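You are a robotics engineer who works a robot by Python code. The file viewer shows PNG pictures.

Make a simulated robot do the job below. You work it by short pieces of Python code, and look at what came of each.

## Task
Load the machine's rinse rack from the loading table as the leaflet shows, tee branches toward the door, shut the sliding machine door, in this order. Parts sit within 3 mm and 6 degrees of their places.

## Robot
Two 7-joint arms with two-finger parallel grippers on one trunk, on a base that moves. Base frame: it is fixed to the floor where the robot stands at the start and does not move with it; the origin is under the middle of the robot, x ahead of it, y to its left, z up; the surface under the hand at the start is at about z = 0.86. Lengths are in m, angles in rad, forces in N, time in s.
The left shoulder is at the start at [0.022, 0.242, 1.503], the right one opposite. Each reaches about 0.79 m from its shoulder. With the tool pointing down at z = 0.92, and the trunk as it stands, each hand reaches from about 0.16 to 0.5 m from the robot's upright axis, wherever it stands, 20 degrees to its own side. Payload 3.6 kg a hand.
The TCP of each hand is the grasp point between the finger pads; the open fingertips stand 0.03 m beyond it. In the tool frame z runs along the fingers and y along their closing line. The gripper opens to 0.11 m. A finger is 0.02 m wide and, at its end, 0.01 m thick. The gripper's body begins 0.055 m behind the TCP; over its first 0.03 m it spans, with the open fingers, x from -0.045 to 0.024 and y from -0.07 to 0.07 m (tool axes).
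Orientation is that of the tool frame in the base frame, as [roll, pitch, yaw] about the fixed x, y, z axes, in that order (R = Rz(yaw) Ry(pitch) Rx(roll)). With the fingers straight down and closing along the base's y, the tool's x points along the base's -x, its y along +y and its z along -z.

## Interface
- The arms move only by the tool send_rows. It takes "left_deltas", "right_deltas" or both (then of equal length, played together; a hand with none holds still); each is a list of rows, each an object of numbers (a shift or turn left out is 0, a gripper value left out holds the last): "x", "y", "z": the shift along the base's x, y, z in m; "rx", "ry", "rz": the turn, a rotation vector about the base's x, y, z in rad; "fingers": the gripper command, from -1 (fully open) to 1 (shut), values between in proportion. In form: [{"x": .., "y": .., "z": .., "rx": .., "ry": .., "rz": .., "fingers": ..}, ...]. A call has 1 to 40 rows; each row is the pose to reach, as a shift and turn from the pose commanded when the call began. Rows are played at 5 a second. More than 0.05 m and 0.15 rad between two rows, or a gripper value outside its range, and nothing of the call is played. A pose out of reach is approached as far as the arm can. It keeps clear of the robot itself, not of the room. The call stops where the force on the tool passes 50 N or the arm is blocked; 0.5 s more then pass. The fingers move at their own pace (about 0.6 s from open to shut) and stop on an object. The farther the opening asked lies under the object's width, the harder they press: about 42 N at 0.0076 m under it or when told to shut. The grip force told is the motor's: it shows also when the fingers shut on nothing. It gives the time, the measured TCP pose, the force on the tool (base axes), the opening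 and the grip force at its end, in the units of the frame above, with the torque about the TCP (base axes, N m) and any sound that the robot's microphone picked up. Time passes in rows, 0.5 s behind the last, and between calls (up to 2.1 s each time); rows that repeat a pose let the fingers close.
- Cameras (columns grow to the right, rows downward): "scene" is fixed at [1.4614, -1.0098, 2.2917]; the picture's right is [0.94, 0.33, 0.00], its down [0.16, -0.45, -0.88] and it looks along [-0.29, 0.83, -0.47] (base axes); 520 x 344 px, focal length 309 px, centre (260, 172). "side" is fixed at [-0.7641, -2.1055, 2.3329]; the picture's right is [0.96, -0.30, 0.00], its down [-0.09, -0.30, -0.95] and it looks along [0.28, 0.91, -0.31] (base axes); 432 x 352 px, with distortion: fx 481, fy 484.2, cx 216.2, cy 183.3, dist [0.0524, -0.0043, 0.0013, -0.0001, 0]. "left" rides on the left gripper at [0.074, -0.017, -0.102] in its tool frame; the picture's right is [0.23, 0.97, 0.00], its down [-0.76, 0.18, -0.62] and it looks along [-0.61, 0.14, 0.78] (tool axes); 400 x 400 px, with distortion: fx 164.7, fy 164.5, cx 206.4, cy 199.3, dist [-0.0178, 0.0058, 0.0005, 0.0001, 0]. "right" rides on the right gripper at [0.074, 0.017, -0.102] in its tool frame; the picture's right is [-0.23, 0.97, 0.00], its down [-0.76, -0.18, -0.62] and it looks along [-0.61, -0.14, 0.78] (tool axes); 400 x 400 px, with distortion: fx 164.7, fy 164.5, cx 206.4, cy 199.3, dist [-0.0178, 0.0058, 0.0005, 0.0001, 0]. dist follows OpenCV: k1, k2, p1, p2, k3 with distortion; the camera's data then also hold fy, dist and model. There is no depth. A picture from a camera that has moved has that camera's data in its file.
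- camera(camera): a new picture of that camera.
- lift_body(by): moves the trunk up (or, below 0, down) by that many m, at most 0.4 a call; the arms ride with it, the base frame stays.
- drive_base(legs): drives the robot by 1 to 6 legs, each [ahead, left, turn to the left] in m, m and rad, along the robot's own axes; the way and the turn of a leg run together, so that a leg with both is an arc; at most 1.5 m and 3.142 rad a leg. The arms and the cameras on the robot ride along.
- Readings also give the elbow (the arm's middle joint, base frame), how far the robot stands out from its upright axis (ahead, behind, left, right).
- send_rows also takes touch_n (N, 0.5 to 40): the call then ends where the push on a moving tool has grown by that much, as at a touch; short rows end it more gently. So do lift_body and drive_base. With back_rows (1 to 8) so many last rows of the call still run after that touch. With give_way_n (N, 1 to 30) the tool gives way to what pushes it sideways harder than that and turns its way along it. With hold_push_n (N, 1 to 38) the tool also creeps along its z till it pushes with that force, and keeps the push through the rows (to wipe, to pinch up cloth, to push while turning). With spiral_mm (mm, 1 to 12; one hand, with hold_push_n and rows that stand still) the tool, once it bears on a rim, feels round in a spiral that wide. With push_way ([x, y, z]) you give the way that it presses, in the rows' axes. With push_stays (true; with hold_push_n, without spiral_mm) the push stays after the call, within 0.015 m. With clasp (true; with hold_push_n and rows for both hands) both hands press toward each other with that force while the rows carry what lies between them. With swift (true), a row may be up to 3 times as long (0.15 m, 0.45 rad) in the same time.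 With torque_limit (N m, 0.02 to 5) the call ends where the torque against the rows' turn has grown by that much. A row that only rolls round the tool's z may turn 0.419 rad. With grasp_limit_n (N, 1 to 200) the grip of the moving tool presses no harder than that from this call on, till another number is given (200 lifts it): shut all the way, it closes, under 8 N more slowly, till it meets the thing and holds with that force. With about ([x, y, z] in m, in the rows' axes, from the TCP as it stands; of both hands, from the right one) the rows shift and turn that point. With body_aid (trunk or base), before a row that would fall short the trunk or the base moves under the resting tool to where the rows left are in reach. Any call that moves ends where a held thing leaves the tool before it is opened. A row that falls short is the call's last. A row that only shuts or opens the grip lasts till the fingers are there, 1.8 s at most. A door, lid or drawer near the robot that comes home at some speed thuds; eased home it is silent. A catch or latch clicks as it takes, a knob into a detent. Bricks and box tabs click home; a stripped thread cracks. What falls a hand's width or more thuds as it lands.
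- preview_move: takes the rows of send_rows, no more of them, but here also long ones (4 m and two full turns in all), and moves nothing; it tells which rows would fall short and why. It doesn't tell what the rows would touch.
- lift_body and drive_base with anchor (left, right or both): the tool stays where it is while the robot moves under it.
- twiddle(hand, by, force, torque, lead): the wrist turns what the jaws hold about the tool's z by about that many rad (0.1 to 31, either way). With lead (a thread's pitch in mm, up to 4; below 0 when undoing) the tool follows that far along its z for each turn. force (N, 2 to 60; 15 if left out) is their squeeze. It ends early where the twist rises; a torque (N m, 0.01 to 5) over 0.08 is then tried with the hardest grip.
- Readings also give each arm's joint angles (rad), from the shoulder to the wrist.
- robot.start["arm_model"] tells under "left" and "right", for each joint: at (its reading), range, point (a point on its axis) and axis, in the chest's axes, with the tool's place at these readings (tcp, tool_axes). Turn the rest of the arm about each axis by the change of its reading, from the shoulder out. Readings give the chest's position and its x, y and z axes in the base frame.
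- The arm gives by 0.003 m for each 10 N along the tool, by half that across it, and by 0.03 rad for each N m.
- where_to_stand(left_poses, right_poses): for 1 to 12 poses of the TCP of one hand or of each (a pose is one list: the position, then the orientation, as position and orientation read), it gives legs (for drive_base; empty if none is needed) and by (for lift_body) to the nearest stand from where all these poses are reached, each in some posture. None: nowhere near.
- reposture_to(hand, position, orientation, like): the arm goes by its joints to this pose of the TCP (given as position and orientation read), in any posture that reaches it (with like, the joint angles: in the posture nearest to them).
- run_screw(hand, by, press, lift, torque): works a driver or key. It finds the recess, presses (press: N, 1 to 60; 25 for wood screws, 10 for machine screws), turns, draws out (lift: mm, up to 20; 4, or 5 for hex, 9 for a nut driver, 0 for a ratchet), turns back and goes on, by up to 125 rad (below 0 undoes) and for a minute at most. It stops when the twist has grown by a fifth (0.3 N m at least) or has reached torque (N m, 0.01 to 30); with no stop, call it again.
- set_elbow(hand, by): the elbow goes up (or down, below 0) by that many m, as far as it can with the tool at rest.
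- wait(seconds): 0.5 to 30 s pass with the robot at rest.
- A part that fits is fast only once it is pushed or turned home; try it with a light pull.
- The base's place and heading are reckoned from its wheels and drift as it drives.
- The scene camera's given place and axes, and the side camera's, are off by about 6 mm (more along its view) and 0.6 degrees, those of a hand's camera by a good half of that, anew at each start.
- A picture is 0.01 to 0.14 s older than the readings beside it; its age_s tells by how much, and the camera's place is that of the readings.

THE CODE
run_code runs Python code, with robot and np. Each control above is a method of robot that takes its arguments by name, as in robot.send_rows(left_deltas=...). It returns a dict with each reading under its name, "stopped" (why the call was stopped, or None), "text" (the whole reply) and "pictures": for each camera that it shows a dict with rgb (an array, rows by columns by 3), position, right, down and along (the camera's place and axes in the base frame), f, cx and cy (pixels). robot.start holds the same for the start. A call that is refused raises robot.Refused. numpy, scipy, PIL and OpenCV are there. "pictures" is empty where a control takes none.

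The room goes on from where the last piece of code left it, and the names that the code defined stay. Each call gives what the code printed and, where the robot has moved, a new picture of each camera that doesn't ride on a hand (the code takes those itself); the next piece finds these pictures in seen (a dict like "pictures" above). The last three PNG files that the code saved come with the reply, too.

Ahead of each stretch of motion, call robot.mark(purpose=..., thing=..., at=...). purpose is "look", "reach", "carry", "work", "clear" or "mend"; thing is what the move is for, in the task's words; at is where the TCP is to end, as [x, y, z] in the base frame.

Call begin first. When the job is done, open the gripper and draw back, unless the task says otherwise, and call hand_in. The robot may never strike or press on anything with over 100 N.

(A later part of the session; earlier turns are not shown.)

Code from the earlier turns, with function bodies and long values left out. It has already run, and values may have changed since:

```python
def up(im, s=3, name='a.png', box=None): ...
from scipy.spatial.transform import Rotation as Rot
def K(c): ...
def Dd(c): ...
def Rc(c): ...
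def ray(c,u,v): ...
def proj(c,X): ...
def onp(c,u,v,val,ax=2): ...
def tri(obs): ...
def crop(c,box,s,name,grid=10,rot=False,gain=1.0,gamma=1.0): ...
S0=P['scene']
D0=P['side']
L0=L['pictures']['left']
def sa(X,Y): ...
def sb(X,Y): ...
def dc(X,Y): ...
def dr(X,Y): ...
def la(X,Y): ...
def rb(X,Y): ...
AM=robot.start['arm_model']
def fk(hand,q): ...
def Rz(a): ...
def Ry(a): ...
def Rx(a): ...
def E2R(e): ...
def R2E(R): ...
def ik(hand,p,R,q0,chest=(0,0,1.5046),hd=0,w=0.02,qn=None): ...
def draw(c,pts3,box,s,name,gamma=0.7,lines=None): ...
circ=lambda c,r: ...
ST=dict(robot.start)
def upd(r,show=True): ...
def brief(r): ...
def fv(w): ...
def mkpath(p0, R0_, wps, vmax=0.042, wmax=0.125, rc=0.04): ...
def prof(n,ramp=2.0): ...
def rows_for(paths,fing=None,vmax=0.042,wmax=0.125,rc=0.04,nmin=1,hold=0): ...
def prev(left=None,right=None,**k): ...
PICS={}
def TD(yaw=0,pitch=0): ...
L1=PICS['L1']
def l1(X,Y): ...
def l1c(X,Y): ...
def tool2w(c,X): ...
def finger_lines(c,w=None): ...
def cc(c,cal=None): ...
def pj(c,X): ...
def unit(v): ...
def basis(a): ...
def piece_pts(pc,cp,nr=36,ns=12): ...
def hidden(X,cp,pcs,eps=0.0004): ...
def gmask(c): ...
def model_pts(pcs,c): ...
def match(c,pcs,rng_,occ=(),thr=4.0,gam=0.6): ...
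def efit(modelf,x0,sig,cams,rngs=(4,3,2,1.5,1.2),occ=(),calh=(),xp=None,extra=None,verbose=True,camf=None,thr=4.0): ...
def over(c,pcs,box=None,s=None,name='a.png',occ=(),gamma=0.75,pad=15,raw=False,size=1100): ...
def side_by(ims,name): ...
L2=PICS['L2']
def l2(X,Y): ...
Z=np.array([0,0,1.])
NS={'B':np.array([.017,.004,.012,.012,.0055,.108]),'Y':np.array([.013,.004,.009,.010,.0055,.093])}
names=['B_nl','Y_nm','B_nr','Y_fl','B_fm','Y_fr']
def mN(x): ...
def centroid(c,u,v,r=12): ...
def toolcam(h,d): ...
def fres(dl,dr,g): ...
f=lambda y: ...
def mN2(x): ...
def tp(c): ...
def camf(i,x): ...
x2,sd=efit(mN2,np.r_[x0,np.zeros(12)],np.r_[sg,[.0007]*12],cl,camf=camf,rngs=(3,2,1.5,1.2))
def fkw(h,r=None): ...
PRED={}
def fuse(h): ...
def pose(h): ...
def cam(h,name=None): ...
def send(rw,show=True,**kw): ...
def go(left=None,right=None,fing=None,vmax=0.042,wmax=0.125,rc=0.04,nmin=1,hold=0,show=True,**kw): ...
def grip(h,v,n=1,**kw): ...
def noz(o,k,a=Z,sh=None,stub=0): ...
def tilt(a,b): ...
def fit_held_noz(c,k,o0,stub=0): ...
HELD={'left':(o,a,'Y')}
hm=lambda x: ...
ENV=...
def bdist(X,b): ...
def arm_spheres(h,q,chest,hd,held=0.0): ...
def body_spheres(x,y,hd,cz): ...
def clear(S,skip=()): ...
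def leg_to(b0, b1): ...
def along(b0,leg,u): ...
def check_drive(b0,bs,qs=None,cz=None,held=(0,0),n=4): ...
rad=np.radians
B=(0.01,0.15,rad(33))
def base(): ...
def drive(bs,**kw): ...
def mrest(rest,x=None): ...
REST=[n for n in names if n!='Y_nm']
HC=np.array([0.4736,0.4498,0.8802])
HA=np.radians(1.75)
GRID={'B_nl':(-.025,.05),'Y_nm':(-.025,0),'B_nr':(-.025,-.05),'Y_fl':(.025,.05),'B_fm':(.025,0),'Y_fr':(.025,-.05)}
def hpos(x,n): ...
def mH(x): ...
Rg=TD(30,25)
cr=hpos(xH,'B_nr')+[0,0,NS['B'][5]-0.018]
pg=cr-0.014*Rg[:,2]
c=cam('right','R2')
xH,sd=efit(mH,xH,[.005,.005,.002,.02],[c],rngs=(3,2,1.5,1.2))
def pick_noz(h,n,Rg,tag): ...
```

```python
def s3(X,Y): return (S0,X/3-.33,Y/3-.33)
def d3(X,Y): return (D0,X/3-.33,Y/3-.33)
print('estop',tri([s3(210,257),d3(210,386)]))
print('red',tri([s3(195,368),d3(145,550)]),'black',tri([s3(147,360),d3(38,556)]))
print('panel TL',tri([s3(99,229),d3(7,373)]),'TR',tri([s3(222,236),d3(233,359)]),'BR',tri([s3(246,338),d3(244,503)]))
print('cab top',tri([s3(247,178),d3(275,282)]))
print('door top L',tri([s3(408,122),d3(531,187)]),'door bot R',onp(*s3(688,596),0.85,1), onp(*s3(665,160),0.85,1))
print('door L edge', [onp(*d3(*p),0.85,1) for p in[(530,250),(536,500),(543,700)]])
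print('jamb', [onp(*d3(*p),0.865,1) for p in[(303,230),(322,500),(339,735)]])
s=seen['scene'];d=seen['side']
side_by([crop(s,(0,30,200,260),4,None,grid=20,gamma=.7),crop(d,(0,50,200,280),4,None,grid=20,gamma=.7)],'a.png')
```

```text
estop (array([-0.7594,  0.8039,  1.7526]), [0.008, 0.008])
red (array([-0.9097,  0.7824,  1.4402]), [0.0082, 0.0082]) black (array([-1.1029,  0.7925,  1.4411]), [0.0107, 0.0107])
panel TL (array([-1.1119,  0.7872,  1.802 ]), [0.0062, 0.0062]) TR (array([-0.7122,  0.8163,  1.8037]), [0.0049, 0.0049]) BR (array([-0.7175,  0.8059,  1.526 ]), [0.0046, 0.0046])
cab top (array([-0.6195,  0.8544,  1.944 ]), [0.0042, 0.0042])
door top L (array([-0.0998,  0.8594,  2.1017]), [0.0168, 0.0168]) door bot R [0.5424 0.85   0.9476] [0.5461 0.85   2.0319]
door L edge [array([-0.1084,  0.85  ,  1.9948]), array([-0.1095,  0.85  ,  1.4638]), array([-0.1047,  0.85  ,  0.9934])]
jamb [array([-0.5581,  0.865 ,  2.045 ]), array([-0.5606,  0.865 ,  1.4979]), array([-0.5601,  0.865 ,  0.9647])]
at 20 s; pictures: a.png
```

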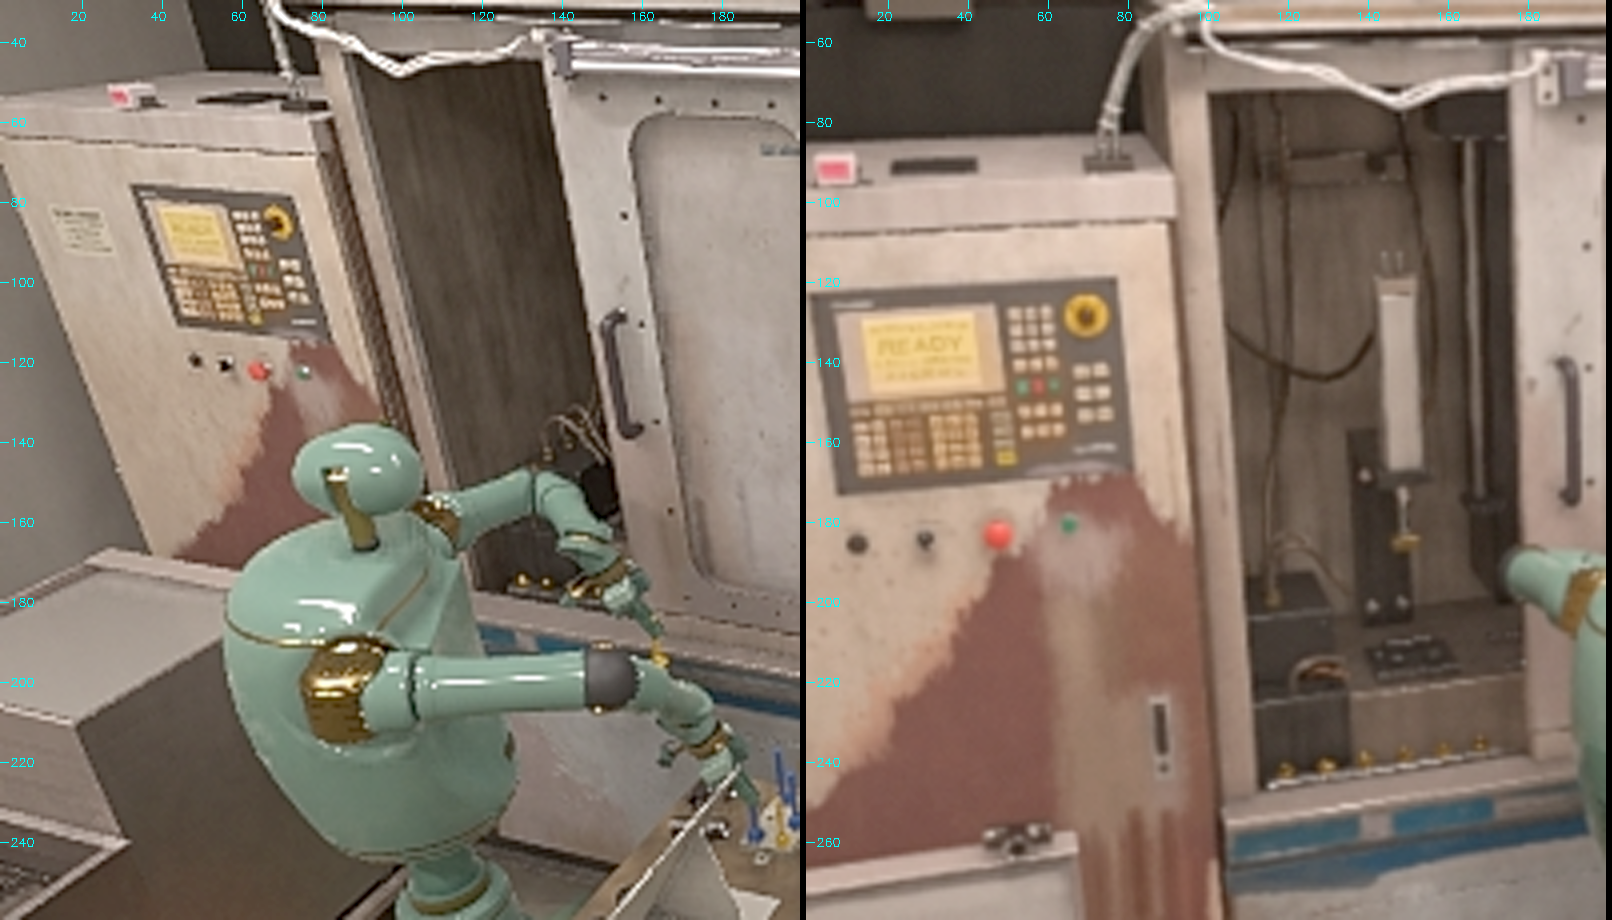

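```python
ENV['cab']=((-1.5,.805,0),(-.625,1.5,1.95)); ENV['btn']=((-1.2,.765,1.40),(-.72,.82,1.80)); ENV['door']=((-.11,.845,0),(.76,.89,2.2)); ENV['tank']=((-2,-.6,0),(-.88,.8,1.0)); ENV['wallL']=((-.7,.87,0),(-.60,1.6,2.2))
def fkJ(h,q):
    m=AM[h]; R=np.eye(3); t=np.zeros(3); pts=[];ax=[]
    for i in range(7):
        p=AP[h][i]; a=AA[h][i]; pts.append(R@p+t); ax.append(R@a); d=q[i]-m['at'][i]
        Kx=np.array([[0,-a[2],a[1]],[a[2],0,-a[0]],[-a[1],a[0],0]]); Ri=np.eye(3)+np.sin(d)*Kx+(1-np.cos(d))*Kx@Kx
        t=R@(p-Ri@p)+t; R=R@Ri
    P_=R@np.array(m['tcp'])+t; pts=np.array(pts); ax=np.array(ax)
    return P_,R@np.array(m['tool_axes']).T,np.vstack([np.cross(ax,P_-pts).T,ax.T])
AP={h:np.array(AM[h]['point']) for h in AM}; AA={h:np.array([unit(a) for a in AM[h]['axis']]) for h in AM}
LO,HI=np.array(AM['left']['range']).T
def ikstep(h,q,pl,Rl,it=8):
    q=np.array(q,float)
    for _ in range(it):
        a,b,J=fkJ(h,q); e=np.r_[pl-a,Rot.from_matrix(Rl@b.T).as_rotvec()]
        if np.linalg.norm(e)<2e-4: break
        free=np.ones(7)
        for _ in range(3):
            Jw=J*free; dq=Jw.T@np.linalg.solve(Jw@Jw.T+1e-4*np.eye(6),e); bad=((q+dq>HI-.03)&(dq>0))|((q+dq<LO+.03)&(dq<0))
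            if not bad.any(): break
            free[bad]=0
        q=np.clip(q+dq*min(1,0.4/(abs(dq).max()+1e-9)),LO+.02,HI-.02)
    a,b,J=fkJ(h,q); return q,np.linalg.norm(pl-a),Rot.from_matrix(Rl@b.T).magnitude()
def simpath(h,wps,b=None,q0=None,cz=None,skip=(),held=0,show=True,n=3):
    b=base() if b is None else b; q=np.array(ST[h+'_joint angles'] if q0 is None else q0); cz=cz or ST['chest position'][2]
    ch=np.array([b[0],b[1],cz]); Rb=Rz(b[2]); a,R,_=fk(h,q); f,tot=mkpath(ch+Rb@a,Rb@R,wps); best={}; em=0; lim=9
    for u in np.linspace(0,1,int(tot*1.5)+3)[1:]:
        p,R=f(u); q,e,er=ikstep(h,q,Rb.T@(p-ch),Rb.T@R); em=max(em,e,er*.1); lim=min(lim,(HI-q).min(),(q-LO).min())
        for d,k,w in clear(arm_spheres(h,q,ch,b[2],held),skip)[:4]:
            if k[:4] not in best or d<best[k[:4]][0]: best[k[:4]]=(d,w,k,round(float(u),2))
    o=sorted(best.values())
    if show: print(h,'q',q.round(2),'err',round(em,4),'lim',round(lim,2),'elb',(ch+Rb@fk(h,q)[2][3]).round(2),o[:n])
    return q,em,o
def rel(b,p): return np.array([b[0],b[1],0])+Rz(b[2])@np.array(p,float)
RACK=np.array([[-0.507+0.0684*i,0.957,0.935] for i in range(6)])
def noz_tcp(h,place,R,dz=0): return np.array(place)+[0,0,dz]-R@HELD[h][0]
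p,R=pose('right'); b=base()
wr=[(p+[0,0,0.05],R),(p+[-0.035,-0.02,0.13],R),(rel(b,(0.36,-0.12,1.17)),TD(np.degrees(b[2])+10,25))]
qr,_,_=simpath('right',wr,skip=('holder',),held=.11)
for M in[(-0.40,0.40,rad(97)),(-0.40,0.42,rad(100)),(-0.42,0.40,rad(95)),(-0.38,0.42,rad(102))]:
    print(M); check_drive(b,[M],{'left':ST['left_joint angles'],'right':qr},held=(.1,.11))
    for h,q0,i,yw in(('right',qr,0,125),('left',None,2,75)):
        Rr=TD(yw,25); t=noz_tcp(h,RACK[i],Rr)
        simpath(h,[(t+[0,-0.12,0.09]+np.array([.06,0,0])*(i==0),Rr),(t+[0,0,0.06],Rr),(t,Rr)],M,q0)
```

```text
right q [ 2.14  0.45 -2.34  2.35 -2.35  1.08 -1.58] err 0.0 lim 0.16 elb [ 0.43 -0.01  1.53] [(-0.001, 'held', 'table', 0.09), (0.025, 'body', 'leaf6', 0.09)]
(-0.4, 0.4, np.float64(1.6929693744344996))
[(0.021, 'R', 'upper', 'handle', np.float64(1.0)), (0.033, 'L', 'fing', 'cab', np.float64(0.92)), (0.05, 'R', 'held', 'leaf5', np.float64(0.0)), (0.061, 'L', 'fing', 'jambL', np.float64(0.83))]
right q [ 1.54 -0.08 -2.25  1.   -1.72  0.74 -2.61] err 0.0 lim 0.24 elb [-0.25  0.75  1.36] [(0.001, 'body', 'jambL', 0.86), (0.023, 'upper', 'handle', 0.07), (0.038, 'body', 'wallL', 0.93)]
left q [ 1.13 -0.19 -1.47  0.78 -2.63  1.23 -2.78] err 0.0 lim 0.04 elb [-0.59  0.67  1.26] [(0.029, 'body', 'cab', 0.3), (0.036, 'fing', 'blk1', 0.95), (0.043, 'body', 'jambL', 0.45)]
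(-0.4, 0.42, np.float64(1.7453292519943295))
[(0.003, 'R', 'upper', 'handle', np.float64(1.0)), (0.026, 'L', 'body', 'cab', np.float64(0.83)), (0.032, 'R', 'upper', 'door', np.float64(1.0)), (0.05, 'R', 'held', 'leaf5', np.float64(0.0))]
right q [ 1.61 -0.01 -2.3   1.2  -1.85  0.71 -2.36] err 0.0 lim 0.23 elb [-0.24  0.78  1.38] [(0.001, 'body', 'jambL', 0.85), (0.014, 'upper', 'handle', 0.08), (0.021, 'upper', 'door', 0.15)]
left q [ 1.12 -0.21 -1.5   0.85 -2.65  1.25 -2.75] err 0.0 lim 0.03 elb [-0.6   0.68  1.26] [(0.024, 'fing', 'cab', 0.19), (0.036, 'fing', 'blk1', 0.95), (0.041, 'body', 'jambL', 0.43)]
(-0.42, 0.4, np.float64(1.6580627893946132))
[(0.024, 'L', 'fing', 'cab', np.float64(0.92)), (0.035, 'R', 'upper', 'handle', np.float64(1.0)), (0.05, 'R', 'held', 'leaf5', np.float64(0.0)), (0.053, 'L', 'fing', 'jambL', np.float64(0.83))]
right q [ 1.55 -0.07 -2.26  1.02 -1.7   0.72 -2.63] err 0.0 lim 0.24 elb [-0.25  0.74  1.36] [(0.001, 'body', 'jambL', 0.85), (0.037, 'upper', 'handle', 0.08), (0.038, 'body', 'wallL', 0.92)]
left q [ 1.13 -0.21 -1.47  0.75 -2.64  1.23 -2.75] err 0.0 lim 0.04 elb [-0.59  0.68  1.26] [(0.02, 'body', 'cab', 0.29), (0.036, 'fing', 'blk1', 0.95), (0.038, 'body', 'jambL', 0.43)]
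(-0.38, 0.42, np.float64(1.7802358370342162))
[(-0.01, 'R', 'upper', 'handle', np.float64(1.0)), (0.022, 'R', 'upper', 'door', np.float64(1.0)), (0.035, 'L', 'fing', 'cab', np.float64(0.92)), (0.05, 'R', 'held', 'leaf5', np.float64(0.0))]
right q [ 1.6  -0.02 -2.29  1.17 -1.86  0.73 -2.35] err 0.0 lim 0.23 elb [-0.24  0.79  1.37] [(0.001, 'body', 'jambL', 0.85), (0.004, 'upper', 'handle', 0.08), (0.011, 'upper', 'door', 0.15)]
left q [ 1.12 -0.19 -1.5   0.87 -2.63  1.24 -2.78] err 0.0 lim 0.04 elb [-0.59  0.67  1.26] [(0.033, 'body', 'cab', 0.29), (0.036, 'fing', 'blk1', 0.95), (0.045, 'fore', 'jambL', 0.86)]
at 20 s; pictures: none, as the robot has not moved
```

```python
hd=np.degrees(b[2])
wr=[(p+[0,0,0.05],R),(p+[-0.035,-0.02,0.13],R),(rel(b,(0.36,-0.16,1.17)),TD(hd+15,25))]
qr,_,_=simpath('right',wr,skip=('holder','table'),held=.11)
wl=[(rel(b,(0.36,0.17,1.15)),TD(hd-5,25))]
ql,_,_=simpath('left',wl,held=.1)
for M in[(-0.335,0.41,rad(90)),(-0.335,0.43,rad(90))]:
    print(M); check_drive(b,[M],{'left':ql,'right':qr},held=(.1,.11))
    for h,q0,i,yw in(('right',qr,3,105),('left',ql,2,80)):
        Rr=TD(yw,25); t=noz_tcp(h,RACK[i],Rr)
        simpath(h,[(t+[0,-0.02,0.06],Rr),(t,Rr)],M,q0)
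prev(left=wl,right=wr,vmax=0.035)
```

```text
right q [ 2.2   0.6  -2.46  2.4  -2.37  0.98 -1.73] err 0.0 lim 0.11 elb [ 0.44 -0.06  1.53] [(0.014, 'held', 'leaf4', 0.67)]
left q [ 1.3   0.88 -1.54  2.39 -2.82  1.83 -2.29] err 0.0 lim 0.04 elb [-0.04  0.67  1.33] [(0.071, 'upper', 'handle', 0.6), (0.111, 'upper', 'door', 0.2), (0.14, 'held', 'table', 1.0)]
(-0.335, 0.41, np.float64(1.5707963267948966))
[(0.023, 'L', 'upper', 'cab', np.float64(0.75)), (0.03, 'R', 'held', 'leaf5', np.float64(0.0)), (0.045, 'L', 'upper', 'btn', np.float64(0.83)), (0.052, 'L', 'upper', 'jambL', np.float64(0.67))]
right q [ 1.65  0.08 -2.33  1.31 -1.98  0.75 -2.11] err 0.0 lim 0.14 elb [-0.09  0.74  1.39] [(-0.002, 'upper', 'handle', 0.73), (0.026, 'fore', 'door', 0.91), (0.038, 'fing', 'blk1', 1.0)]
left q [ 1.12  0.22 -1.49  1.26 -2.73  1.36 -2.54] err 0.0 lim 0.04 elb [-0.62  0.71  1.25] [(0.019, 'fore', 'cab', 0.67), (0.03, 'body', 'jambL', 0.25), (0.036, 'fing', 'blk1', 1.0)]
(-0.335, 0.43, np.float64(1.5707963267948966))
[(0.008, 'L', 'upper', 'cab', np.float64(0.75)), (0.03, 'R', 'held', 'leaf5', np.float64(0.0)), (0.032, 'R', 'body', 'door', np.float64(1.0)), (0.037, 'L', 'upper', 'btn', np.float64(0.83))]
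right q [ 1.67  0.09 -2.34  1.42 -2.08  0.77 -1.99] err 0.0 lim 0.14 elb [-0.09  0.76  1.4 ] [(-0.021, 'upper', 'handle', 0.73), (0.011, 'fore', 'door', 1.0), (0.038, 'fing', 'blk1', 1.0)]
left q [ 1.11  0.26 -1.51  1.37 -2.77  1.4  -2.49] err 0.0 lim 0.04 elb [-0.63  0.73  1.25] [(0.005, 'fore', 'cab', 0.64), (0.019, 'fore', 'jambL', 0.82), (0.036, 'fing', 'blk1', 1.0)]
12 rows: every row is in reach
at 20 s; pictures: scene, side
```

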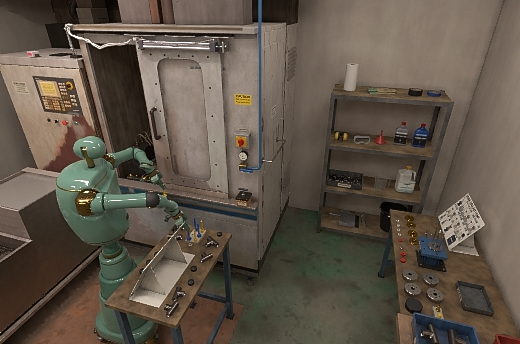

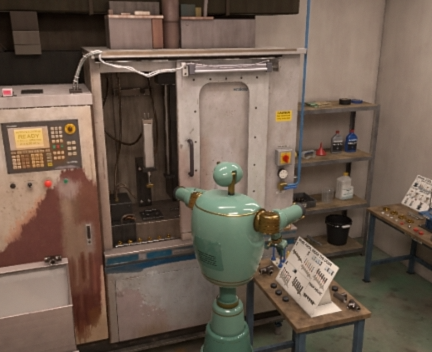

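```python
ZT=0.860
def tee(c,u,bdir,r,Lr,Lb,ri=None,rims=True):
    c=np.array(c,float); fl='s01' if rims else 's'
    p=[(c,u,-Lr/2,Lr/2,r,r,fl),(c,bdir,r*.9,Lb,r,r,'s1' if rims else 's'),(c,bdir,0,r,r,r,'')]
    if ri: p+=[(c,u,-Lr/2-1e-4,Lr/2+1e-4,ri,ri,'01n'),(c,bdir,r,Lb+1e-4,ri,ri,'1n')]
    return p
def tee_flat(x,y,ang,r,Lr,Lb,z=None,ri=None):
    bd=np.array([np.cos(ang),np.sin(ang),0]); return tee([x,y,(ZT if z is None else z)+r],np.cross(bd,Z),bd,r,Lr,Lb,ri)
R1,R2=PICS['R1'],PICS['R2']
for nm,pts in(('T2',[(540,110),(320,790),(160,370)]),('T1',[(860,400),(1190,745),(810,850)])):
    print(nm,[onp(cc(L1),*l1c(*p_)[1:],0.878) for p_ in pts])
m=lambda x:tee_flat(*x[:6],z=x[6])
x,sd=efit(m,[0.348,0.392,rad(-92),.018,.10,.05,.86],[.005,.005,.1,.003,.01,.01,.002],[L1,R1,L0],rngs=(6,4,3,2,1.5)); print(x,sd*1000); T2=x
x,sd=efit(m,[0.298,0.495,rad(5),.018,.10,.05,.86],[.005,.005,.1,.003,.01,.01,.002],[L1,R1,L0],rngs=(6,4,3,2,1.5)); print(x,sd*1000); T1=x
side_by([over(c_,m(T1)+m(T2),name=None,size=750) for c_ in(L1,R1)],'a.png')
```

```text
T2 [array([0.3014, 0.3754, 0.878 ]), array([0.3935, 0.4043, 0.878 ]), array([0.3587, 0.3421, 0.878 ])]
T1 [array([0.296 , 0.4445, 0.878 ]), array([0.2932, 0.5388, 0.878 ]), array([0.3458, 0.4942, 0.878 ])]
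fit n,med px [(128, 0.42), (106, 0.44), (135, 0.4)]
[ 0.3479  0.3897 -1.4372  0.0118  0.0969  0.0518  0.8622] [0.245  0.2389 3.2682 0.1442 0.3485 0.2455 0.8706]
fit n,med px [(118, 0.29), (109, 0.3), (117, 0.41)]
[0.2957 0.4934 0.0235 0.0182 0.0956 0.0494 0.8546] [0.1814 0.3639 2.8101 0.1076 0.3821 0.2779 0.7232]
at 20 s; pictures: a.png
```

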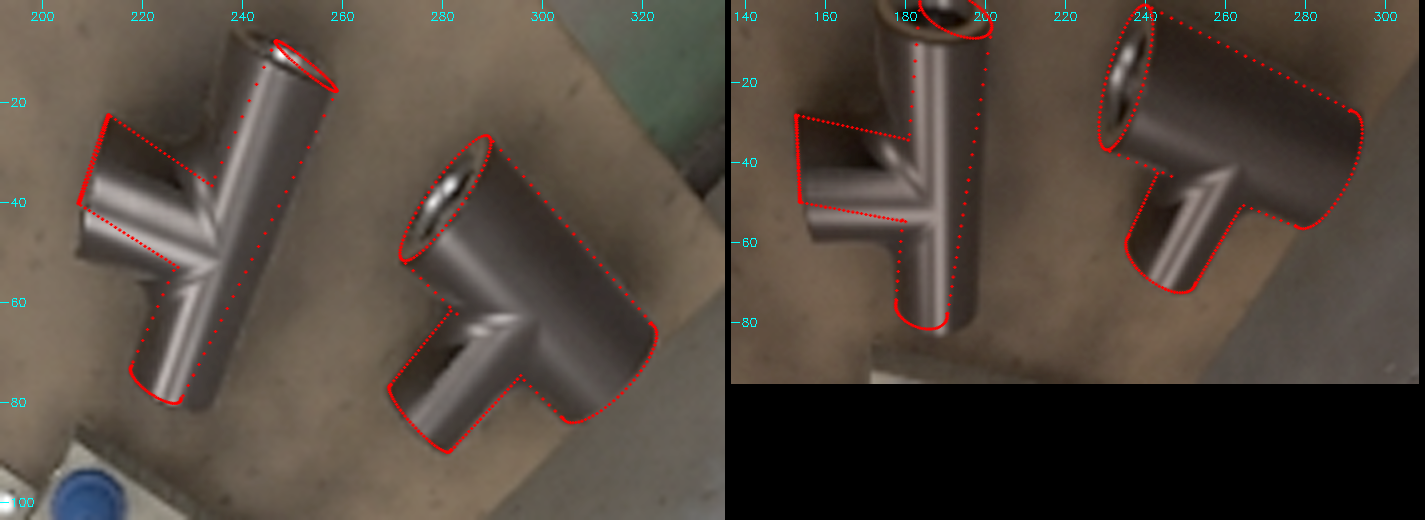

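```python
x,sd=efit(m,[0.348,0.390,rad(-75),.018,.096,.049,.857],[.004,.004,.05,.0003,.002,.002,.002],[L1,R1,L0],rngs=(3,2,1.5)); print(x,sd*1000); T2=x
print('T3',[onp(cc(L2),*l2(*p_)[1:],0.875) for p_ in[(513,660),(320,755),(305,615)]],[onp(cc(L0),*la(*p_)[1:],0.875) for p_ in[(437,218),(518,130),(528,217)]])
def r2(X,Y): return (100+X/6-.5,30+Y/6-.5)
print('T4',[onp(cc(R2),*r2(*p_),0.875) for p_ in[(143,742),(195,845)]],[onp(*sa(*p_),0.875) for p_ in[(1018,508),(1120,452),(1030,440)]])
print('T5',[onp(*sa(*p_),0.875) for p_ in[(748,892),(792,783),(843,835)]],'T6',[onp(*sa(*p_),0.875) for p_ in[(685,1055),(775,930),(655,975)]])
x,sd=efit(m,[0.622,0.425,rad(-135),.016,.085,.045,.857],[.005,.005,.1,.002,.01,.005,.002],[L1,L2,R2,L0],rngs=(4,3,2,1.5),occ=mrest(names)); print(x,sd*1000); T3=x
side_by([over(L1,m(T2),name=None,size=500)]+[over(c_,m(T3),name=None,size=400) for c_ in(L1,L2,R2)],'a.png')
crop(S0,(155,245,225,325),14,'b.png',gamma=.7)
```

```text
fit n,med px [(133, 0.26), (97, 0.25), (132, 0.27)]
[ 0.3472  0.3893 -1.2846  0.0182  0.0955  0.0499  0.8541] [0.2118 0.1816 2.6568 0.108  0.2992 0.2065 0.6218]
T3 [array([0.5792, 0.45  , 0.875 ]), array([0.6697, 0.4029, 0.875 ]), array([0.5971, 0.3839, 0.875 ])] [array([0.5749, 0.4503, 0.875 ]), array([0.6656, 0.4119, 0.875 ]), array([0.5913, 0.3826, 0.875 ])]
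T4 [array([0.6114, 0.2997, 0.875 ]), array([0.6635, 0.312 , 0.875 ])] [array([0.6255, 0.2396, 0.875 ]), array([0.6631, 0.3059, 0.875 ]), array([0.6029, 0.2962, 0.875 ])]
T5 [array([ 0.6286, -0.0679,  0.875 ]), array([0.6103, 0.0046, 0.875 ]), array([ 0.6572, -0.0172,  0.875 ])] T6 [array([ 0.655 , -0.1664,  0.875 ]), array([ 0.6564, -0.0843,  0.875 ]), array([ 0.6118, -0.1302,  0.875 ])]
fit n,med px [(116, 0.57), (49, 0.67), (77, 0.43), (135, 0.35)]
[ 0.6196  0.4269 -2.2236  0.0133  0.0881  0.0451  0.862 ] [0.9149 0.4092 7.3929 0.1882 0.643  0.4529 0.9451]
at 20 s; pictures: a.png, b.png
```

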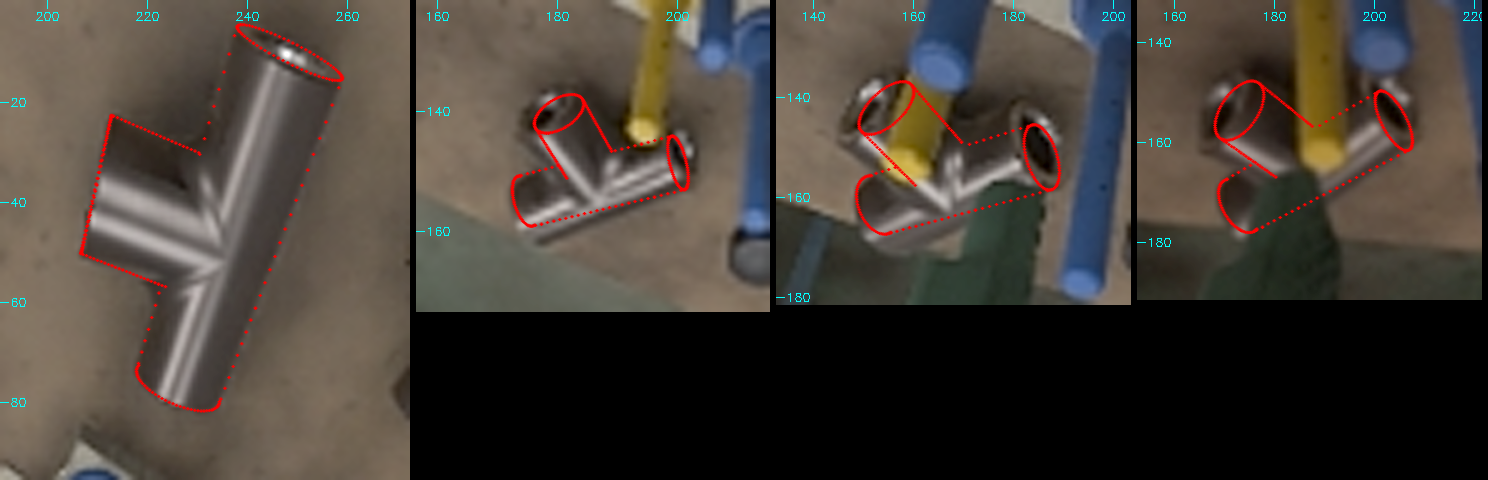

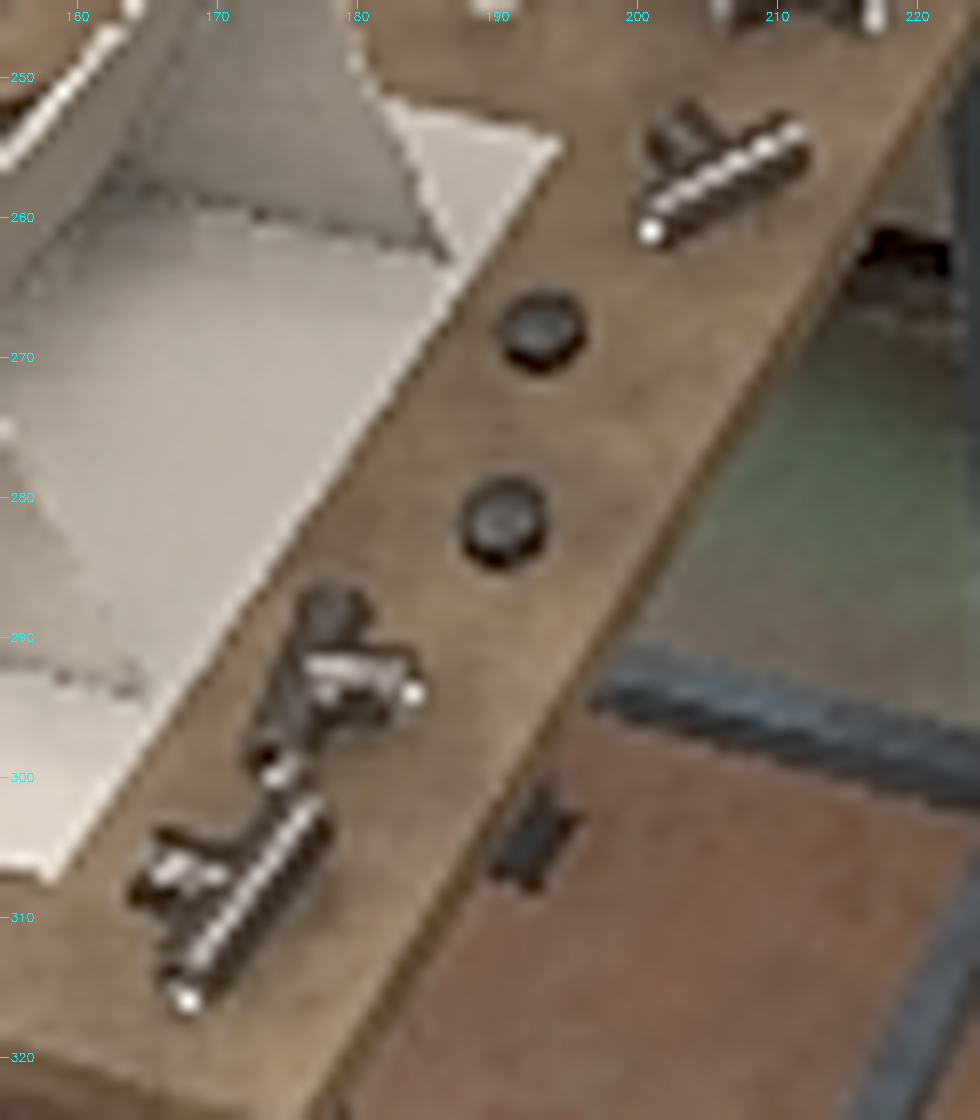

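```python
ZT=0.856
wr=[(p+[0,0,0.05],R),(p+[-0.05,-0.02,0.14],R),(rel(b,(0.35,-0.17,1.18)),TD(hd+10,25))]
qr,_,_=simpath('right',wr,skip=('holder','table'),held=.11)
ql=ST['left_joint angles']
for M in[(-0.32,0.37,rad(90)),(-0.30,0.36,rad(90)),(-0.33,0.35,rad(90))]:
    print(M); check_drive(b,[M],{'left':ql,'right':qr},held=(.1,.11))
    for h,q0,i,yw in(('right',qr,3,103),('left',ql,2,80)):
        Rr=TD(yw,25); t=noz_tcp(h,RACK[i],Rr)
        simpath(h,[(t+[0,-0.13,0.11],Rr),(t+[0,-0.0,0.05],Rr),(t,Rr)],M,q0,skip=('blk1',))
```

```text
right q [ 2.24  0.62 -2.45  2.45 -2.37  1.04 -1.67] err 0.0 lim 0.07 elb [ 0.43 -0.07  1.53] [(0.025, 'body', 'leaf6', 0.08)]
(-0.32, 0.37, np.float64(1.5707963267948966))
[(0.038, 'R', 'held', 'leaf5', np.float64(0.0)), (0.071, 'L', 'body', 'cab', np.float64(1.0)), (0.091, 'L', 'upper', 'handle', np.float64(0.0)), (0.092, 'L', 'upper', 'btn', np.float64(0.75))]
right q [ 1.55 -0.01 -2.26  1.02 -1.83  0.81 -2.36] err 0.0 lim 0.14 elb [-0.1   0.7   1.36] [(0.036, 'upper', 'handle', 0.73), (0.048, 'fore', 'door', 0.87), (0.099, 'fing', 'sill', 1.0)]
left q [ 1.1   0.17 -1.38  1.05 -2.7   1.31 -2.72] err 0.0 lim 0.03 elb [-0.58  0.67  1.25] [(0.054, 'fore', 'jambL', 0.88), (0.059, 'fore', 'cab', 0.76), (0.084, 'upper', 'btn', 0.47)]
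(-0.3, 0.36, np.float64(1.5707963267948966))
[(0.038, 'R', 'held', 'leaf5', np.float64(0.0)), (0.084, 'L', 'body', 'cab', np.float64(1.0)), (0.091, 'L', 'upper', 'handle', np.float64(0.0)), (0.103, 'B', 'chest', 'table', np.float64(0.0))]
right q [ 1.51 -0.08 -2.23  0.87 -1.78  0.84 -2.47] err 0.0 lim 0.13 elb [-0.11  0.69  1.35] [(0.044, 'upper', 'handle', 0.75), (0.054, 'fore', 'door', 0.88), (0.099, 'fing', 'sill', 1.0)]
left q [ 1.09  0.19 -1.33  1.03 -2.7   1.3  -2.78] err 0.0 lim 0.03 elb [-0.57  0.66  1.25] [(0.061, 'fore', 'jambL', 0.88), (0.071, 'fore', 'cab', 0.75), (0.09, 'fing', 'sill', 1.0)]
(-0.33, 0.35, np.float64(1.5707963267948966))
[(0.038, 'R', 'held', 'leaf5', np.float64(0.0)), (0.084, 'L', 'fing', 'cab', np.float64(1.0)), (0.091, 'L', 'upper', 'handle', np.float64(0.0)), (0.101, 'L', 'upper', 'btn', np.float64(0.67))]
right q [ 1.52 -0.02 -2.24  0.9  -1.75  0.81 -2.51] err 0.0 lim 0.14 elb [-0.12  0.68  1.35] [(0.056, 'upper', 'handle', 0.73), (0.061, 'fore', 'door', 0.87), (0.099, 'fing', 'sill', 1.0)]
left q [ 1.11  0.07 -1.34  0.86 -2.67  1.26 -2.8 ] err 0.0 lim 0.04 elb [-0.56  0.65  1.25] [(0.063, 'fore', 'jambL', 0.88), (0.072, 'body', 'cab', 0.12), (0.09, 'fing', 'sill', 1.0)]
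at 20 s; pictures: none, as the robot has not moved
```

```python
robot.mark(purpose='carry',thing='blue nozzle',at=list(rel(b,(0.35,-0.17,1.18))))
go(right=wr,vmax=0.035,rc=0.025)
cam('right','R4')
if not ST['stopped'] and ST['right_opening']>0.008:
    M=(-0.325,0.36,rad(90)); check_drive(base(),[M],held=(.1,.11))
    robot.mark(purpose='carry',thing='nozzles to the rinse rack',at=[-0.575,0.72,1.17])
    drive([M])
    a=cam('left','L6'); c=cam('right','R6')
    crop(a,(0,0,400,260),4,'a.png',grid=20,gamma=.7);crop(c,(0,0,400,260),4,'b.png',grid=20,gamma=.7)
```

```text
t 23.1 stopped: None base [0.0109, 0.1508, 0.563] chest z 1.3861 out [0.381, 0.324, 0.583, 0.505]
  left [0.1764 0.5531 1.1727] [-3.139  0.438 -2.575] F [-0.1, 1.1, -0.8] open 0.0107 41.8 q [ 1.2   1.18 -1.31  2.48 -2.74  1.8  -2.42] elb [-0.13  0.68  1.34]
  right [0.3957 0.1946 1.1776] [-3.136  0.439 -2.4  ] F [-0.4, -0.6, -0.3] open 0.0106 42.5 q [ 2.15  0.71 -2.33  2.48 -2.44  1.22 -1.76] elb [ 0.46 -0.08  1.49]
  >> right joints allow a turn about the tool's z of: [5.411, -1.396]
[(0.044, 'R', 'held', 'leaf5', np.float64(0.0)), (0.078, 'L', 'fing', 'cab', np.float64(1.0)), (0.091, 'L', 'upper', 'handle', np.float64(0.0)), (0.098, 'L', 'upper', 'btn', np.float64(0.75))]
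t 26.3 stopped: None base [-0.3203, 0.3454, 1.591] chest z 1.3868 out [0.38, 0.295, 0.581, 0.507]
  left [-0.5788  0.6992  1.1727] [ 3.141  0.438 -1.55 ] F [0.1, -0.6, -0.1] open 0.0107 41.7 q [ 1.2   1.18 -1.31  2.48 -2.74  1.8  -2.42] elb [-0.84  0.51  1.33]
  right [-0.1578  0.7001  1.1785] [-3.139  0.439 -1.377] F [0.2, -0.5, -0.4] open 0.0106 42.1 q [ 2.15  0.71 -2.33  2.48 -2.44  1.22 -1.76] elb [0.1  0.61 1.5 ]
at 26 s; pictures: scene, side, a.png, b.png
```

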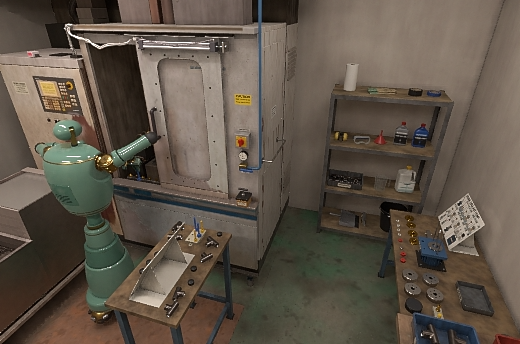

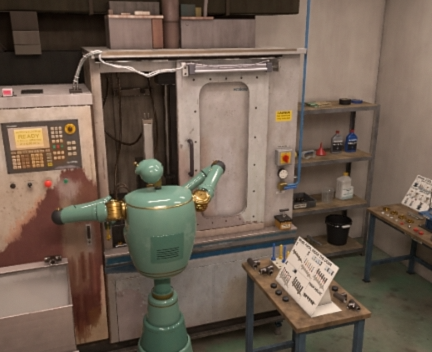

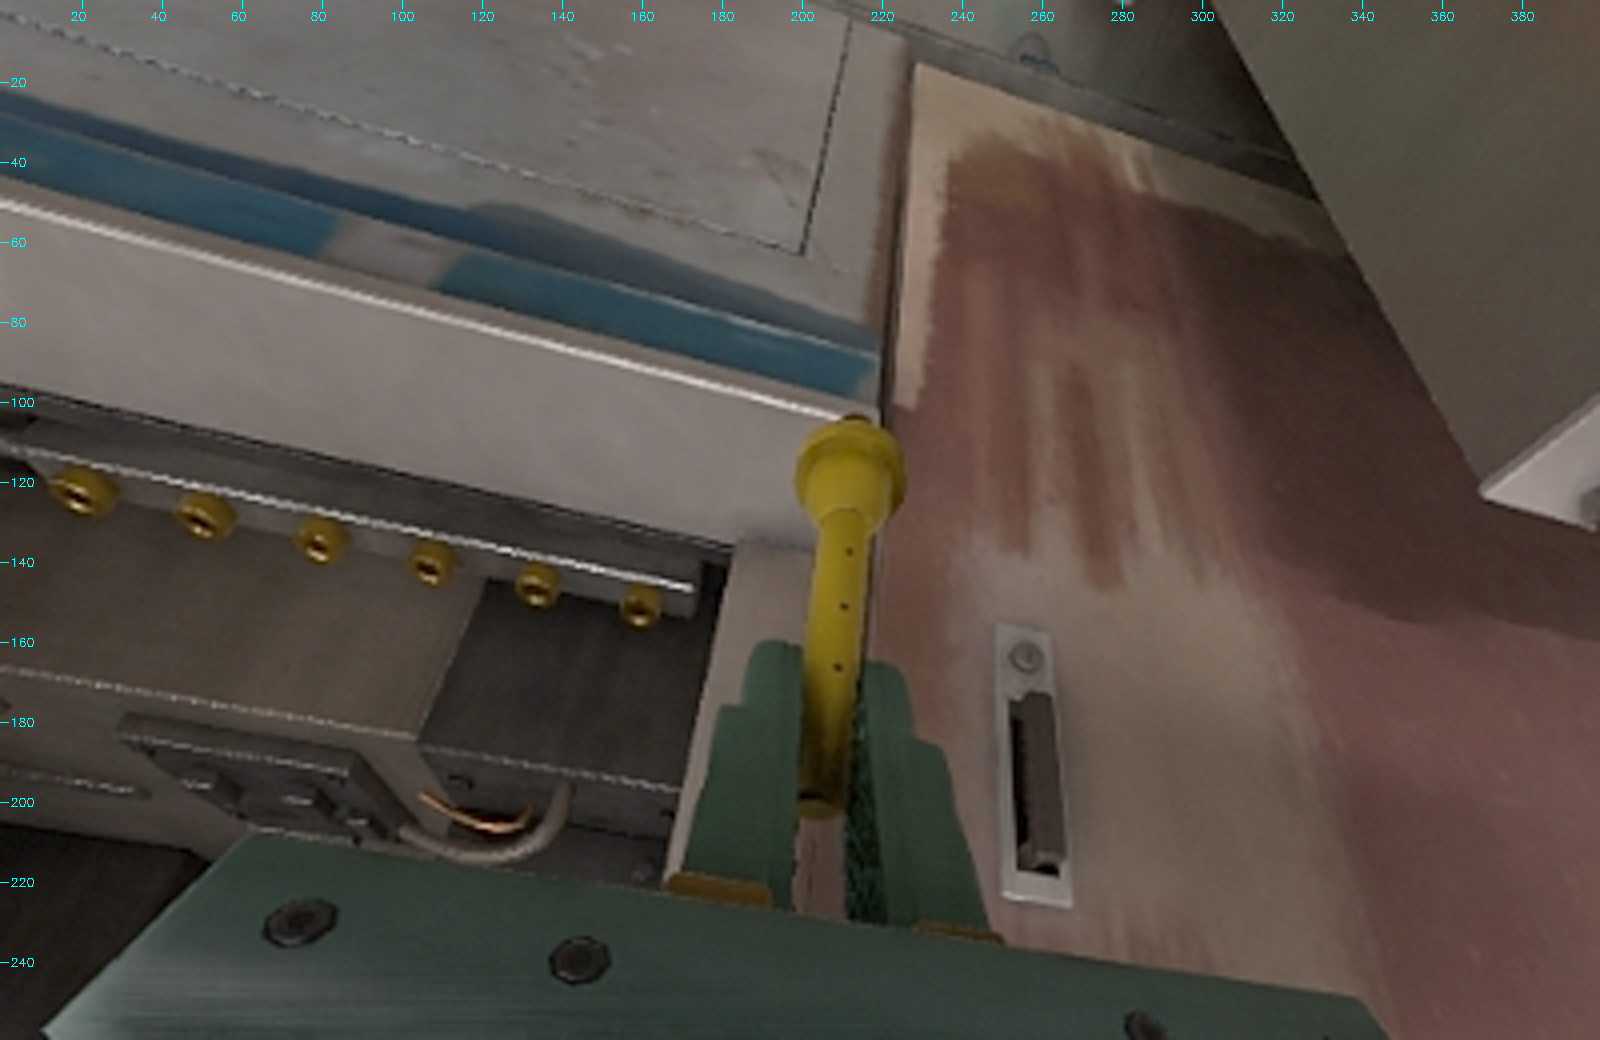

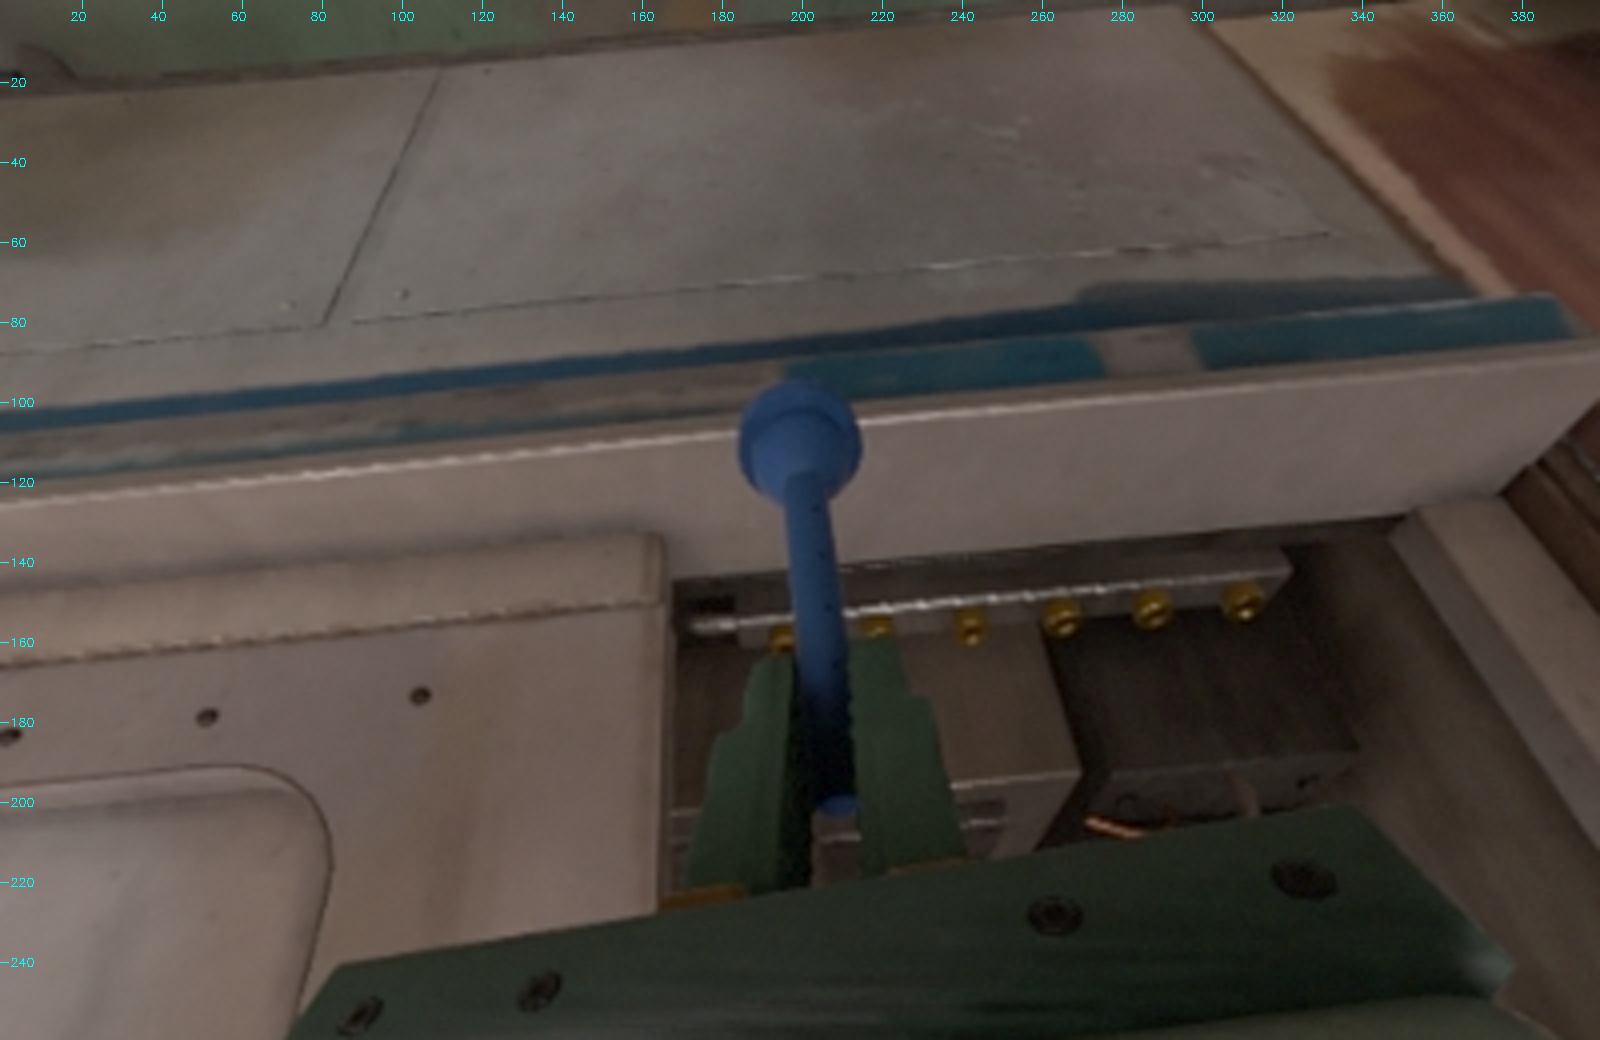

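```python
L6,R6=cc(PICS['L6']),cc(PICS['R6'])
def q4(c,X,Y): return (c,X/4-.5,Y/4-.5)
ls=[(640,611),(537,590),(431,569),(320,546),(202,522),(78,496)]; rs_=[(1244,603),(1154,611),(1063,620),(971,630)]
for a_,b_ in zip(ls,rs_): print(tri([q4(L6,*a_),q4(R6,*b_)]))
print('jamb inner front',tri([q4(L6,738,537),q4(R6,1418,510)]),'sill inner',tri([q4(L6,733,550),q4(R6,1400,517)]))
print('blk corner',tri([q4(L6,420,737),q4(R6,1081,770)]),tri([q4(L6,418,742),q4(R6,1104,772)]))
print('bar end',tri([q4(L6,693,588),q4(R6,1290,567)]))
print('door corner',onp(*q4(R6,660,535),0.935),onp(*q4(R6,674,582),0.935),'sill front',onp(*q4(R6,900,418),.935),onp(*q4(L6,400,305),.935))
print('blk left',onp(*q4(R6,1358,747),1.02), 'jamb',onp(*q4(R6,1392,538),.935),onp(*q4(R6,1498,497),.935))
```

```text
(array([-0.4863,  0.9635,  0.9224]), [0.0014, 0.0014])
(array([-0.4183,  0.9646,  0.9227]), [0.0015, 0.0015])
(array([-0.3507,  0.9669,  0.9227]), [0.0015, 0.0015])
(array([-0.2824,  0.969 ,  0.9228]), [0.0009, 0.0009])
jamb inner front (array([-0.545 ,  0.8753,  0.9309]), [0.0015, 0.0015]) sill inner (array([-0.5431,  0.8861,  0.9276]), [0.0007, 0.0007])
blk corner (array([-0.359 ,  1.0267,  1.0165]), [0.001, 0.001]) (array([-0.367 ,  1.0097,  1.0285]), [0.001, 0.001])
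bar end (array([-0.5187,  0.9477,  0.9057]), [0.0016, 0.0016])
door corner [-0.0828  0.8518  0.935 ] [-0.0828  0.8873  0.935 ] sill front [-0.2131  0.7932  0.935 ] [-0.3921  0.7899  0.935 ]
blk left [-0.569   1.0192  1.02  ] jamb [-0.5413  0.8951  0.935 ] [-0.5873  0.868   0.935 ]
at 26 s; pictures: none, as the robot has not moved
```

```python
SK=np.array([.0135,.015,.0085,.068])  # outer r, height, mouth r, pitch
def spos(x,i): return x[:3]+Rz(x[3])@np.array([SK[3]*i,0,0])
def sock(o,sk=None):
    ro,hh,ri=(SK if sk is None else sk)[:3]; return [(o,Z,-hh,0,ro,ro,'s01'),(o,Z,0,1e-4,ri,ri,'1n')]
def held_model(h,c=None):
    if HELD.get(h) is None: return []
    p,R=c['tcp'] if c else pose(h); o,a,k=HELD[h][:3]
    return noz(p+R@o,k,R@a,stub=.016)
mR=lambda x:[q for i in range(6) for q in sock(x[:3]+Rz(x[3])@np.array([x[7]*i,0,0]),x[4:7])]
xR,sd=efit(mR,np.r_[-0.4863,0.9635,0.9227,0.027,SK],[.003,.003,.003,.02,.002,.004,.0005,.001],[PICS['L6'],PICS['R6']],rngs=(2,1.5,1.2),occ=held_model('right')); print(xR,sd*1000)
side_by([over(PICS['L6'],mR(xR),name=None,size=900),over(PICS['R6'],mR(xR),name=None,size=700)],'a.png')
MENV={'sill':((-.13,-.18,-.93),(1.27,-.075,.012)),'jambL':((-.16,-.10,-.93),(-.056,-.068,1.3)),'cab':((-1,-.155,-.93),(-.12,.5,1.0)),'btn':((-.7,-.195,.48),(-.21,-.14,.88)),'door':((.398,-.125,-.93),(1.27,-.08,1.3)),
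'handle':((.46,-.175,.46),(.50,-.11,.72)),'sw':((1.04,-.2,0),(1.23,-.09,.63)),'blk1':((-.09,.042,-.1),(.125,.6,.107)),'blk3':((.125,.056,-.1),(.8,.6,.10)),'blk2':((-.09,.125,-.1),(.115,.45,.30)),'wallL':((-.2,-.08,-.93),(-.082,.6,1.3)),'tank':((-1.5,-1.55,-.93),(-.375,-.16,.08))}
for k in list(MENV)+['mach']: ENV.pop(k,None)
MF=xR[:4].copy(); TF=np.zeros(3)   # machine frame in odometry; table shift (dx,dy,dth) in odometry
def clear(S,skip=()):
    X=np.array([s[:3] for s in S]); r=np.array([s[3] for s in S]); o=[]
    Xm=(X-MF[:3])@Rz(MF[3]); Xt=(X-np.r_[TF[:2],0])@Rz(TF[2])
    for E,Y in((ENV,Xt),(MENV,Xm)):
        for k,b in E.items():
            if k in skip or k[:4] in skip: continue
            d=bdist(Y,b)-r; i=d.argmin(); o.append((round(float(d[i]),3),k,S[i][4]))
    return sorted(o)
for h,i,yw in(('left',2,78),('left',1,82),('right',3,105)):
    Rr=TD(yw,25); t=noz_tcp(h,spos(xR,i),Rr)
    simpath(h,[(t+[0,-0.14,0.12],Rr),(t+[0,-0.0,0.05],Rr),(t,Rr)])
```

```text
fit n,med px [(694, 0.31), (349, 0.45)]
[-0.4862  0.9639  0.9244  0.0262  0.0129  0.0155  0.0065  0.0683] [0.1952 0.2956 0.2316 1.0789 0.1085 0.2843 0.1415 0.1046]
left q [ 1.13 -0.1  -1.28  0.55 -2.6   1.13 -2.96] err 0.0001 lim 0.04 elb [-0.51  0.64  1.26] [(0.022, 'fing', 'blk1', 0.94), (0.034, 'fing', 'blk3', 1.0), (0.071, 'body', 'cab', 0.17)]
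left q [ 1.1   0.13 -1.29  0.82 -2.63  1.2  -2.88] err 0.0 lim 0.05 elb [-0.58  0.64  1.25] [(0.02, 'fing', 'blk1', 0.94), (0.032, 'fore', 'jambL', 0.94), (0.045, 'fore', 'cab', 0.81)]
right q [ 1.43  0.02 -2.11  0.79 -1.8   0.85 -2.68] err 0.0 lim 0.12 elb [-0.1   0.68  1.33] [(0.036, 'fing', 'blk3', 1.0), (0.063, 'fore', 'door', 0.8), (0.064, 'upper', 'handle', 0.67)]
at 26 s; pictures: a.png
```

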